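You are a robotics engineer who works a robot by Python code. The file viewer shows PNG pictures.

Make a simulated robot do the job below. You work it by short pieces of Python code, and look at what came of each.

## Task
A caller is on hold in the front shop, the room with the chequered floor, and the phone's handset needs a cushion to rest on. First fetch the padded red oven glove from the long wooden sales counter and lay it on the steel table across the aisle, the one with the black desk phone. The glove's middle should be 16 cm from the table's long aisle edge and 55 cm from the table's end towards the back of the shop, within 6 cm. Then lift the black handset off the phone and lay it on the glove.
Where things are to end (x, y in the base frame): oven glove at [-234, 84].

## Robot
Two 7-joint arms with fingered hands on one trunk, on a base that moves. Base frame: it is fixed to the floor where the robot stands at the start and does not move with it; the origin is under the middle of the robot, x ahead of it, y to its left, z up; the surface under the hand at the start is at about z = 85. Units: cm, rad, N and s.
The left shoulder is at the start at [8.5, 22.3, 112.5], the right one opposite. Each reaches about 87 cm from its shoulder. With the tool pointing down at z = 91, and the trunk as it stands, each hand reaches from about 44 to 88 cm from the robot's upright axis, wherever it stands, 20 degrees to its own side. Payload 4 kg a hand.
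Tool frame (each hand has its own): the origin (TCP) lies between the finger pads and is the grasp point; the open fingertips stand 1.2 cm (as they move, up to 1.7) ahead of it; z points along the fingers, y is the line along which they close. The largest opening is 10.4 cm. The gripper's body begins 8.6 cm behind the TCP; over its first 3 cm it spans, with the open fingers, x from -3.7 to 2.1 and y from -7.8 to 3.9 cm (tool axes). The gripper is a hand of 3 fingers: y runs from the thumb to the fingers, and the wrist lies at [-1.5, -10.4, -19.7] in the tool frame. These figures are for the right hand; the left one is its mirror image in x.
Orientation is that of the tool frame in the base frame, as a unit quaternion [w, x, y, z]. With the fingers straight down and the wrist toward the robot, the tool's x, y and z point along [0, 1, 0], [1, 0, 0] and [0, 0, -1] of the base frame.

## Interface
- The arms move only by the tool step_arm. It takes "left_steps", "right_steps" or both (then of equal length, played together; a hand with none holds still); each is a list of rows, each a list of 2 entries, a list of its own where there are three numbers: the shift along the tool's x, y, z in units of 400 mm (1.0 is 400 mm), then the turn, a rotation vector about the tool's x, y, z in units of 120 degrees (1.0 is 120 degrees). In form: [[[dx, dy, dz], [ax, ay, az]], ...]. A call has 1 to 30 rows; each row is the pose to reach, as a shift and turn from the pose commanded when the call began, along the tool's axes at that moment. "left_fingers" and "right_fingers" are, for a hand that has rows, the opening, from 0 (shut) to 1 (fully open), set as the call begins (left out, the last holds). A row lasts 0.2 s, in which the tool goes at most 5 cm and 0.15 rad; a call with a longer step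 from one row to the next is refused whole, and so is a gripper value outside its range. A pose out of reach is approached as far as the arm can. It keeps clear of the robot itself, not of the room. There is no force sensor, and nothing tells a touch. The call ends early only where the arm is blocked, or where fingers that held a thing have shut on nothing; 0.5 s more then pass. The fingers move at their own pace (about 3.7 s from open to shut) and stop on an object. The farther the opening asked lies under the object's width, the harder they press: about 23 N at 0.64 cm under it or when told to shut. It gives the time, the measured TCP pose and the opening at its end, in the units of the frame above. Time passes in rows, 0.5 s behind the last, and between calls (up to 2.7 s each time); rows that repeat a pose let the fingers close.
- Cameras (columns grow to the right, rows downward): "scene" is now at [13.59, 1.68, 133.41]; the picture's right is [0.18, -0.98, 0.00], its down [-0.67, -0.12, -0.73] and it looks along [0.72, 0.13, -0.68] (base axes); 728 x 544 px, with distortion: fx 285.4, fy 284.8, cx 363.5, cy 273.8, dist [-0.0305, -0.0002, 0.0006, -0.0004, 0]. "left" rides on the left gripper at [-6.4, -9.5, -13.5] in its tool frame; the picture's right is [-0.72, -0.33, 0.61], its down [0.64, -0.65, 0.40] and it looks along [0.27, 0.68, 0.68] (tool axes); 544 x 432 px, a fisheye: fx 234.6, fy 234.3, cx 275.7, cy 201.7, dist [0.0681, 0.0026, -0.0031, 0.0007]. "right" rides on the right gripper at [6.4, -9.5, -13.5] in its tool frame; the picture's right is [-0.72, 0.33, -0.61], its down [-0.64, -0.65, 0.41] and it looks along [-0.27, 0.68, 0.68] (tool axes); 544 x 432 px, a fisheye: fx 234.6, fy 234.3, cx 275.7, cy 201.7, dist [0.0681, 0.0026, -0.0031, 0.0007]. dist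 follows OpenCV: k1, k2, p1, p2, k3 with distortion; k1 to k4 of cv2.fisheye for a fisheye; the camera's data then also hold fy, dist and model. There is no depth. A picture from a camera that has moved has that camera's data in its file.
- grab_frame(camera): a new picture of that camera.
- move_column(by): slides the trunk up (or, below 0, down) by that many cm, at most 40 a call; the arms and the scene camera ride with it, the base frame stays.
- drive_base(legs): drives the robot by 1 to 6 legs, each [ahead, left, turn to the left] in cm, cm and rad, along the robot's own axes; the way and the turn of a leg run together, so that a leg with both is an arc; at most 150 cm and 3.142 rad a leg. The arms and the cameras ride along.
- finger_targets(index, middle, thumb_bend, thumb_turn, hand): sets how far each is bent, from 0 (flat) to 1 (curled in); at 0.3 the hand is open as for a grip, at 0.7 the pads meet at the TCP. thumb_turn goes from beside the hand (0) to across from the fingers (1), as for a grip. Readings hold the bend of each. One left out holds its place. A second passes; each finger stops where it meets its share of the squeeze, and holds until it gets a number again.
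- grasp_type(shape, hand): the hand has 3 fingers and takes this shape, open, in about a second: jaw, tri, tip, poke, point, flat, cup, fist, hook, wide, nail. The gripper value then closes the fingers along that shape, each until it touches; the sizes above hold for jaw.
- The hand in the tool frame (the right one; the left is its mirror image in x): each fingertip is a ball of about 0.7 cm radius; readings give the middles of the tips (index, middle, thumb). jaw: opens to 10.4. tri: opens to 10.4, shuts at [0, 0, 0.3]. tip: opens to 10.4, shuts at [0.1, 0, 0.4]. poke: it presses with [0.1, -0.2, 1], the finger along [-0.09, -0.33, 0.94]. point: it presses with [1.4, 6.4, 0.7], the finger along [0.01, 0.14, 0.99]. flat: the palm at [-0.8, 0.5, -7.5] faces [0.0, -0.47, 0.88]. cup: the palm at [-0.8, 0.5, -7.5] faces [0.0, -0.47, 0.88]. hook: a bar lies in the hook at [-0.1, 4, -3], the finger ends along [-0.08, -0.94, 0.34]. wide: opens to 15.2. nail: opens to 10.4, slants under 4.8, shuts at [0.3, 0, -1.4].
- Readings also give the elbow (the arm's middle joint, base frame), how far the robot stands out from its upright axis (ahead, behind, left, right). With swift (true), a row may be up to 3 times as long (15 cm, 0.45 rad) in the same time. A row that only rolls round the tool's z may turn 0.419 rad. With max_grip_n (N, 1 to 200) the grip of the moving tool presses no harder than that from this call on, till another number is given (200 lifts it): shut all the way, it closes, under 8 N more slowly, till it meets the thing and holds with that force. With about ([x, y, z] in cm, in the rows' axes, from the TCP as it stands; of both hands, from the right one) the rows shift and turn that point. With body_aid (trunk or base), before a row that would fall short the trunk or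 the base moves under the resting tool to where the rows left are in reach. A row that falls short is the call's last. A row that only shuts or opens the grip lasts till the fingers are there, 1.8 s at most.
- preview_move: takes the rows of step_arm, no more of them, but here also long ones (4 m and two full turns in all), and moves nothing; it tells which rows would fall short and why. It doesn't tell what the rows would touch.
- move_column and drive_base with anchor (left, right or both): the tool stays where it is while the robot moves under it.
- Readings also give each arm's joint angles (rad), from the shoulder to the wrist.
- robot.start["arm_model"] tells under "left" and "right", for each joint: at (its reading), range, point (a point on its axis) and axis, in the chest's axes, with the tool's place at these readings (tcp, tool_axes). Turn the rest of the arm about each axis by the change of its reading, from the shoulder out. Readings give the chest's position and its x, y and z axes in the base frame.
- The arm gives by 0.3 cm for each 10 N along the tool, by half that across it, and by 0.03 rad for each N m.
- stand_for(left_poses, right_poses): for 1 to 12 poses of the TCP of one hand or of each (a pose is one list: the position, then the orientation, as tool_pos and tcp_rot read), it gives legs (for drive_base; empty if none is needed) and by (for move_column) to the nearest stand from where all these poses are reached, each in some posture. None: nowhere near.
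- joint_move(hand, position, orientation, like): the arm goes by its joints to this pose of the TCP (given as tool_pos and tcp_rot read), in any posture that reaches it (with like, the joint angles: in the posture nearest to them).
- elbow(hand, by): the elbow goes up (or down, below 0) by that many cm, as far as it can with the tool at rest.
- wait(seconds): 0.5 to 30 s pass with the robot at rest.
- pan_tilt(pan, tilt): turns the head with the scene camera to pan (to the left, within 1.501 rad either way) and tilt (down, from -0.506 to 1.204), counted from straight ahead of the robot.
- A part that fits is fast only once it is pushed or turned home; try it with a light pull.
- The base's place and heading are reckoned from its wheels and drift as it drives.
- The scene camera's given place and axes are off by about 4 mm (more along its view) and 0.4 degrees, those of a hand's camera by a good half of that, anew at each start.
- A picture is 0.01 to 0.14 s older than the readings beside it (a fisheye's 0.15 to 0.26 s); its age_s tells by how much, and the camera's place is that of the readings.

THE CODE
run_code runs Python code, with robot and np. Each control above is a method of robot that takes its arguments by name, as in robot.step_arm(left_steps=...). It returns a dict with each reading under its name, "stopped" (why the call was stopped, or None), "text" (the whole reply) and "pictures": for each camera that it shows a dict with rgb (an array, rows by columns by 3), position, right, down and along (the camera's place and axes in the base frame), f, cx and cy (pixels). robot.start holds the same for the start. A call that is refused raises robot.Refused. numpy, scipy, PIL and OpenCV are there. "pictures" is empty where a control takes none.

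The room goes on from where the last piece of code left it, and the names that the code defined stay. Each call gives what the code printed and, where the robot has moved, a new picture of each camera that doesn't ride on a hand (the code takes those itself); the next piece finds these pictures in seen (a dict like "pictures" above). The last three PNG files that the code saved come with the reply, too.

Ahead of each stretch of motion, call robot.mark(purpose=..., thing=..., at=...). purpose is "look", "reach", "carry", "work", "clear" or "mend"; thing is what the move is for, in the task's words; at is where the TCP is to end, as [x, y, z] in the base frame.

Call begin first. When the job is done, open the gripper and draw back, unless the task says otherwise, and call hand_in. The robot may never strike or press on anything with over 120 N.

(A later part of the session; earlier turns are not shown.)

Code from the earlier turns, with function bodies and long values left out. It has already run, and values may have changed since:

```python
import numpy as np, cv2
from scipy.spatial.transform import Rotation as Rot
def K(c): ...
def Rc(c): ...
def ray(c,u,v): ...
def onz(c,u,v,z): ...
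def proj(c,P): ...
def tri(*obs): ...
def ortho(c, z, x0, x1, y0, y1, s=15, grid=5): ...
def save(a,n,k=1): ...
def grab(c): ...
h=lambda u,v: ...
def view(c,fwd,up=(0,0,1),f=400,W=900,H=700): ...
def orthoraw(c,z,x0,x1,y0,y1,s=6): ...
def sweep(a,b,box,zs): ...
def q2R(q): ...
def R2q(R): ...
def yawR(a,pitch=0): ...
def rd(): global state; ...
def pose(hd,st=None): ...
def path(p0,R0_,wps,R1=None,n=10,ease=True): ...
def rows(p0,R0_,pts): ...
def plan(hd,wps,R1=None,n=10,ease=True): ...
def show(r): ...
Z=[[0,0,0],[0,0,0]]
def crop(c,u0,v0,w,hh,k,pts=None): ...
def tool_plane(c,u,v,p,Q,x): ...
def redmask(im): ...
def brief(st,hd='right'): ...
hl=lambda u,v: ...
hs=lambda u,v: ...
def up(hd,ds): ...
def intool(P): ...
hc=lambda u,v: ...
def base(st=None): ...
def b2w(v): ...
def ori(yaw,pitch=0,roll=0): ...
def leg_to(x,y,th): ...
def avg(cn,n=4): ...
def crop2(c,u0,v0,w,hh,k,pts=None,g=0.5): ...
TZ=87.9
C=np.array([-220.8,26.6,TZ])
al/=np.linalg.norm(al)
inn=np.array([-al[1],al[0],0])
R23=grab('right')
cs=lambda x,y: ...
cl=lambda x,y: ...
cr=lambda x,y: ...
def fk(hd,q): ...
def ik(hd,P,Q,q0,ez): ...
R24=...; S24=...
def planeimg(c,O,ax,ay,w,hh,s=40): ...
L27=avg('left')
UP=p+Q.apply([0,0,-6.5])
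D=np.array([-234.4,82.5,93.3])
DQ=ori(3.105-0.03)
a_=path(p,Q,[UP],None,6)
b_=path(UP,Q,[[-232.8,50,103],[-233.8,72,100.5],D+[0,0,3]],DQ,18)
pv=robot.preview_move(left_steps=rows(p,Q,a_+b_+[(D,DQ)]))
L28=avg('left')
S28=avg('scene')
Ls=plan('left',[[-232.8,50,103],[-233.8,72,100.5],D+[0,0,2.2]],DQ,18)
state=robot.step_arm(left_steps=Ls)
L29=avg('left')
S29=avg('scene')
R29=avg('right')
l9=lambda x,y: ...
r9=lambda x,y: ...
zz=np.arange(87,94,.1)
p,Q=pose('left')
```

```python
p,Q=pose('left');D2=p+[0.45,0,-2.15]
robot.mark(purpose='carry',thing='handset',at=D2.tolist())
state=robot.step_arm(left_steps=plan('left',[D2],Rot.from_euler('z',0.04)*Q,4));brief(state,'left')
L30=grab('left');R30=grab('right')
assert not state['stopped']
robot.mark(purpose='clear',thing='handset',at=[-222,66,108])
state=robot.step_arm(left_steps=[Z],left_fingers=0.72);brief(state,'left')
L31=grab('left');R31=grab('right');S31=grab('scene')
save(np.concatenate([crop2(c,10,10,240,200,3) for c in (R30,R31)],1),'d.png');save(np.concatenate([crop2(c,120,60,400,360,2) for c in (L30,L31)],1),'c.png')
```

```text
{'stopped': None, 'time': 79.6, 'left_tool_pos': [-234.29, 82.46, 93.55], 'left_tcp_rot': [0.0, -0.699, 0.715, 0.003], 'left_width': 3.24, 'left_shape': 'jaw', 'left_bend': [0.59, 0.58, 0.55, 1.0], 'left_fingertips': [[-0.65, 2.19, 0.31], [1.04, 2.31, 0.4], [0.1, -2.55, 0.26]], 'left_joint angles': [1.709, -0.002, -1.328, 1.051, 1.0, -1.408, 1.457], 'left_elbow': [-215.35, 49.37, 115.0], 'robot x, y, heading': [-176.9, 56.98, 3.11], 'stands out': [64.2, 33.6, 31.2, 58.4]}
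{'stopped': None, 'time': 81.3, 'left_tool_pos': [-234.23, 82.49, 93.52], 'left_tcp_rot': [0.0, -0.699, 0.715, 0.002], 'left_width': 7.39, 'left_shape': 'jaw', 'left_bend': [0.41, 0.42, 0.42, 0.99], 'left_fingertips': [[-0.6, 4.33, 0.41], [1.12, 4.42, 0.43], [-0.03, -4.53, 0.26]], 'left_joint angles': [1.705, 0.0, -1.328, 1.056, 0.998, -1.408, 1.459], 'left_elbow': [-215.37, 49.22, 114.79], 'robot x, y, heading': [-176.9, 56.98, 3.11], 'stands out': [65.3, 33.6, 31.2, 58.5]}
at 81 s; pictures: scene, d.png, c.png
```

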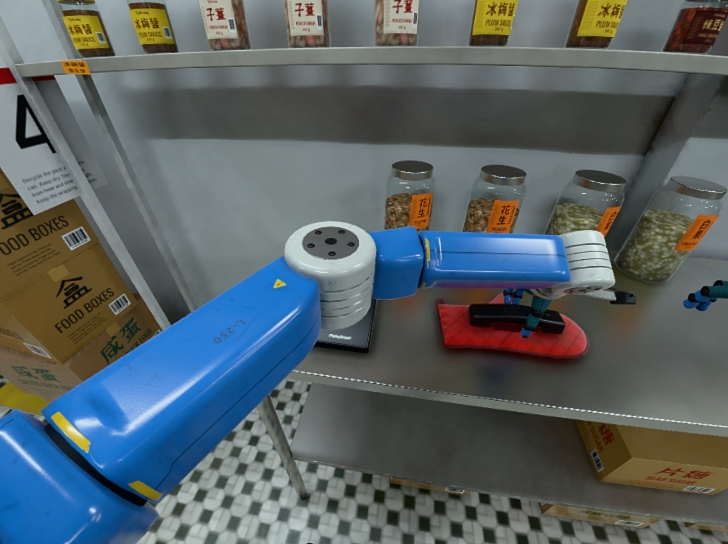

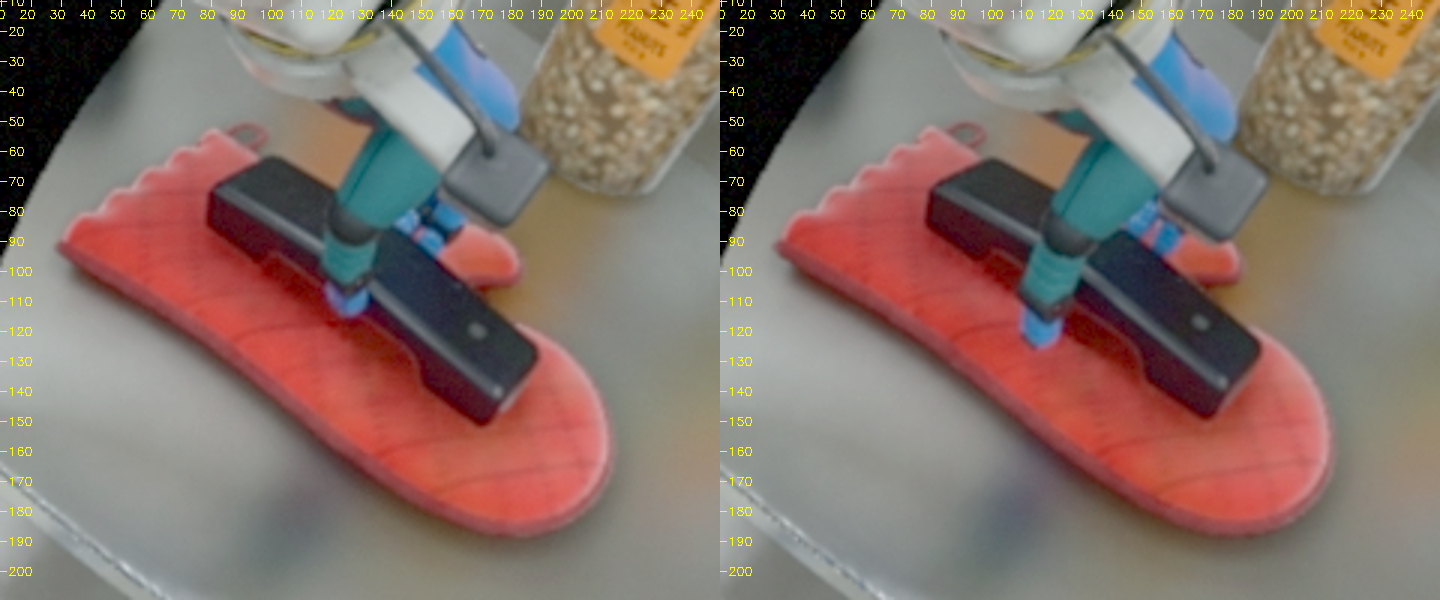

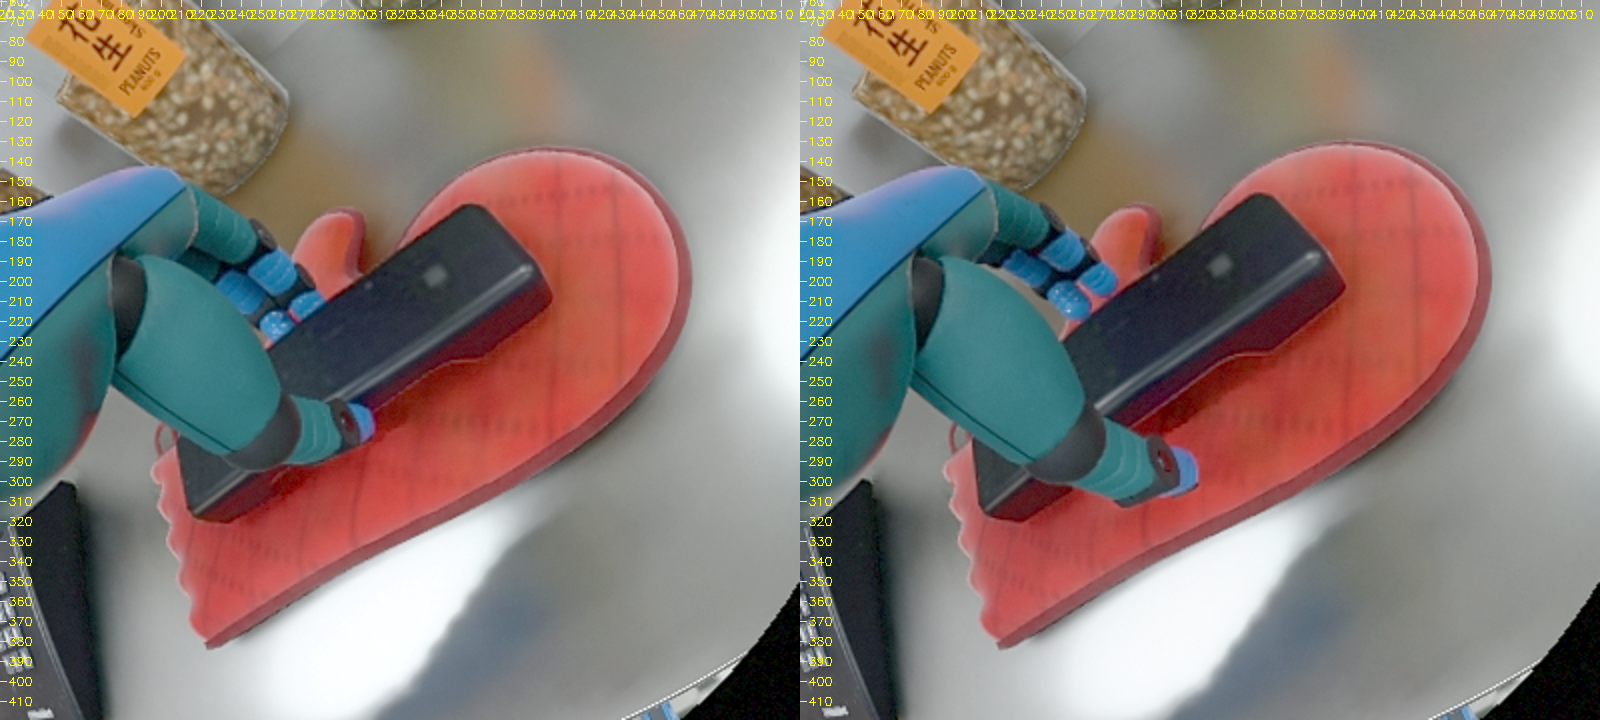

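```python
p,Q=pose('left');E_=np.array([-222,52,108.])
Ls=plan('left',[p+[0,-.3,5],[-230,73,104],E_],None,12)
pv=robot.preview_move(left_steps=Ls);print(pv['text']);assert 'every row is in reach' in pv['text']
robot.mark(purpose='clear',thing='handset',at=E_.tolist())
state=robot.step_arm(left_steps=Ls,left_fingers=1.0);brief(state,'left')
S32=avg('scene');R32=avg('right');L32=avg('left')
for c in (S32,R32):
    im=ortho(c,89.4,-250,-224,64,100,10,grid=1000);m=redmask(im).astype(np.uint8)
    cn=max(cv2.findContours(cv2.morphologyEx(m,cv2.MORPH_CLOSE,np.ones((61,61),np.uint8),borderType=cv2.BORDER_CONSTANT,borderValue=0),cv2.RETR_EXTERNAL,cv2.CHAIN_APPROX_NONE)[0],key=cv2.contourArea);M=cv2.moments(cn)
    g=np.array([-224-M['m01']/M['m00']/10,100-M['m10']/M['m00']/10,TZ]);print('glove middle',g.round(1),'from edge',round((g-C)@inn,1),'from end',round((g-C)@al,1))
save(ortho(S32,89.2,-255,-212,20,105,14),'o.png');save(np.concatenate([L32['rgb'],R32['rgb']],1),'c.png',1.5)
```

```text
every row is in reach
left fingertips at the last pose, as now bent (base frame): [[-226.4, 52.7, 107.5], [-226.5, 51.0, 107.5], [-217.5, 51.9, 107.6]]
{'stopped': None, 'time': 84.3, 'left_tool_pos': [-222.26, 51.97, 107.86], 'left_tcp_rot': [0.0, -0.699, 0.715, 0.002], 'left_width': 10.24, 'left_shape': 'jaw', 'left_bend': [0.3, 0.3, 0.33, 0.97], 'left_fingertips': [[-0.63, 5.8, 0.27], [1.06, 5.85, 0.38], [-0.09, -5.94, 0.12]], 'left_joint angles': [1.595, 1.016, -0.96, 2.283, 1.339, -1.747, 1.566], 'left_elbow': [-212.72, 18.34, 121.6], 'robot x, y, heading': [-176.9, 56.98, 3.11], 'stands out': [52.7, 33.7, 46.2, 58.3]}
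glove middle [-232.4   79.9   87.9] from edge 13.5 from end 52.8
glove middle [-232.3   82.2   87.9] from edge 13.6 from end 55.1
at 84 s; pictures: scene, o.png, c.png
```

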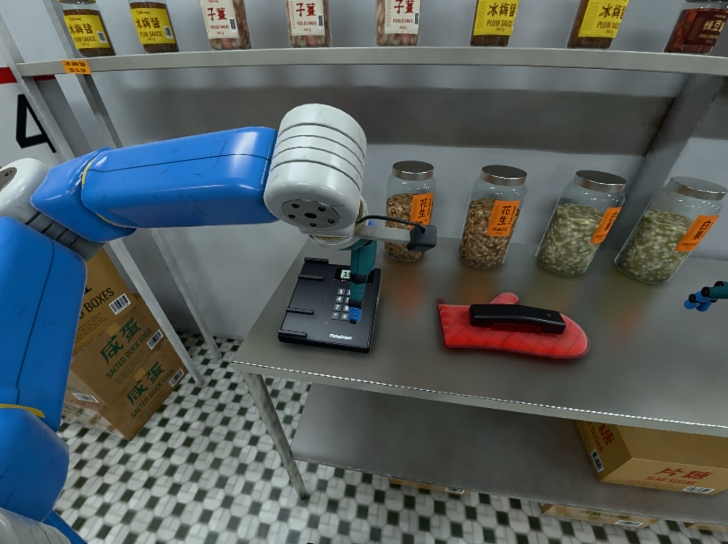

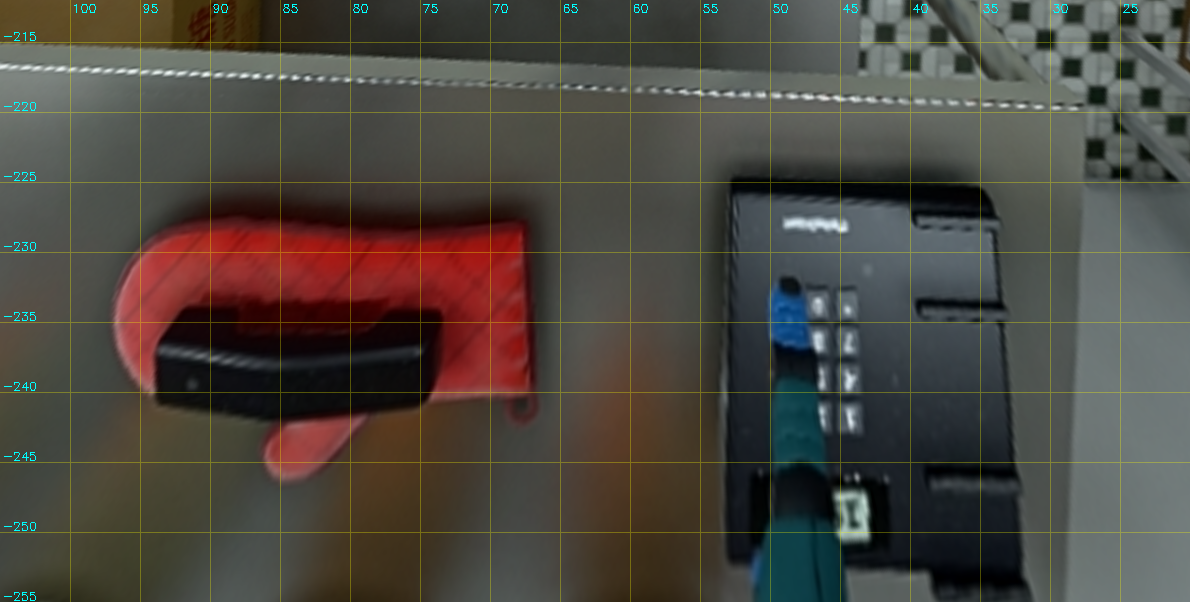

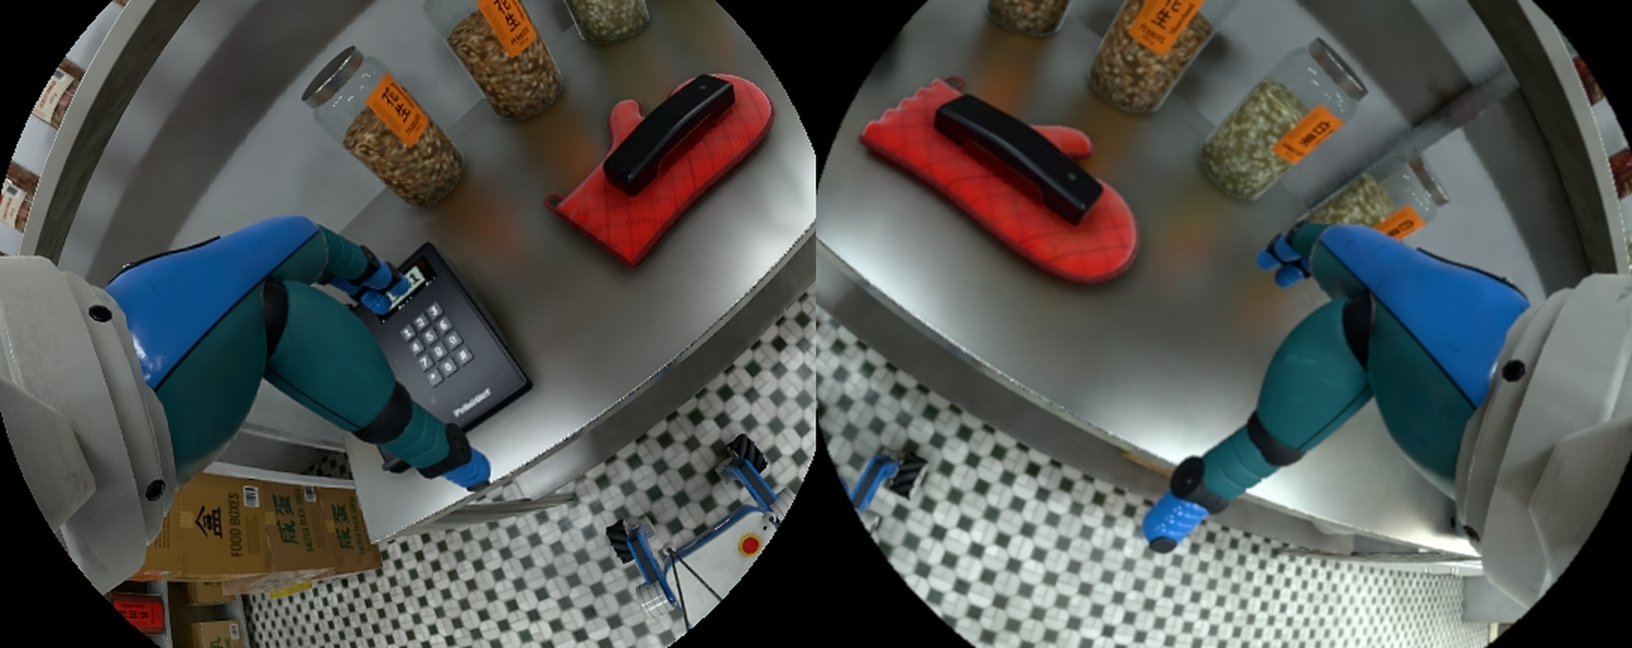

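Request:
hand_in()

```text
Handed in.
```

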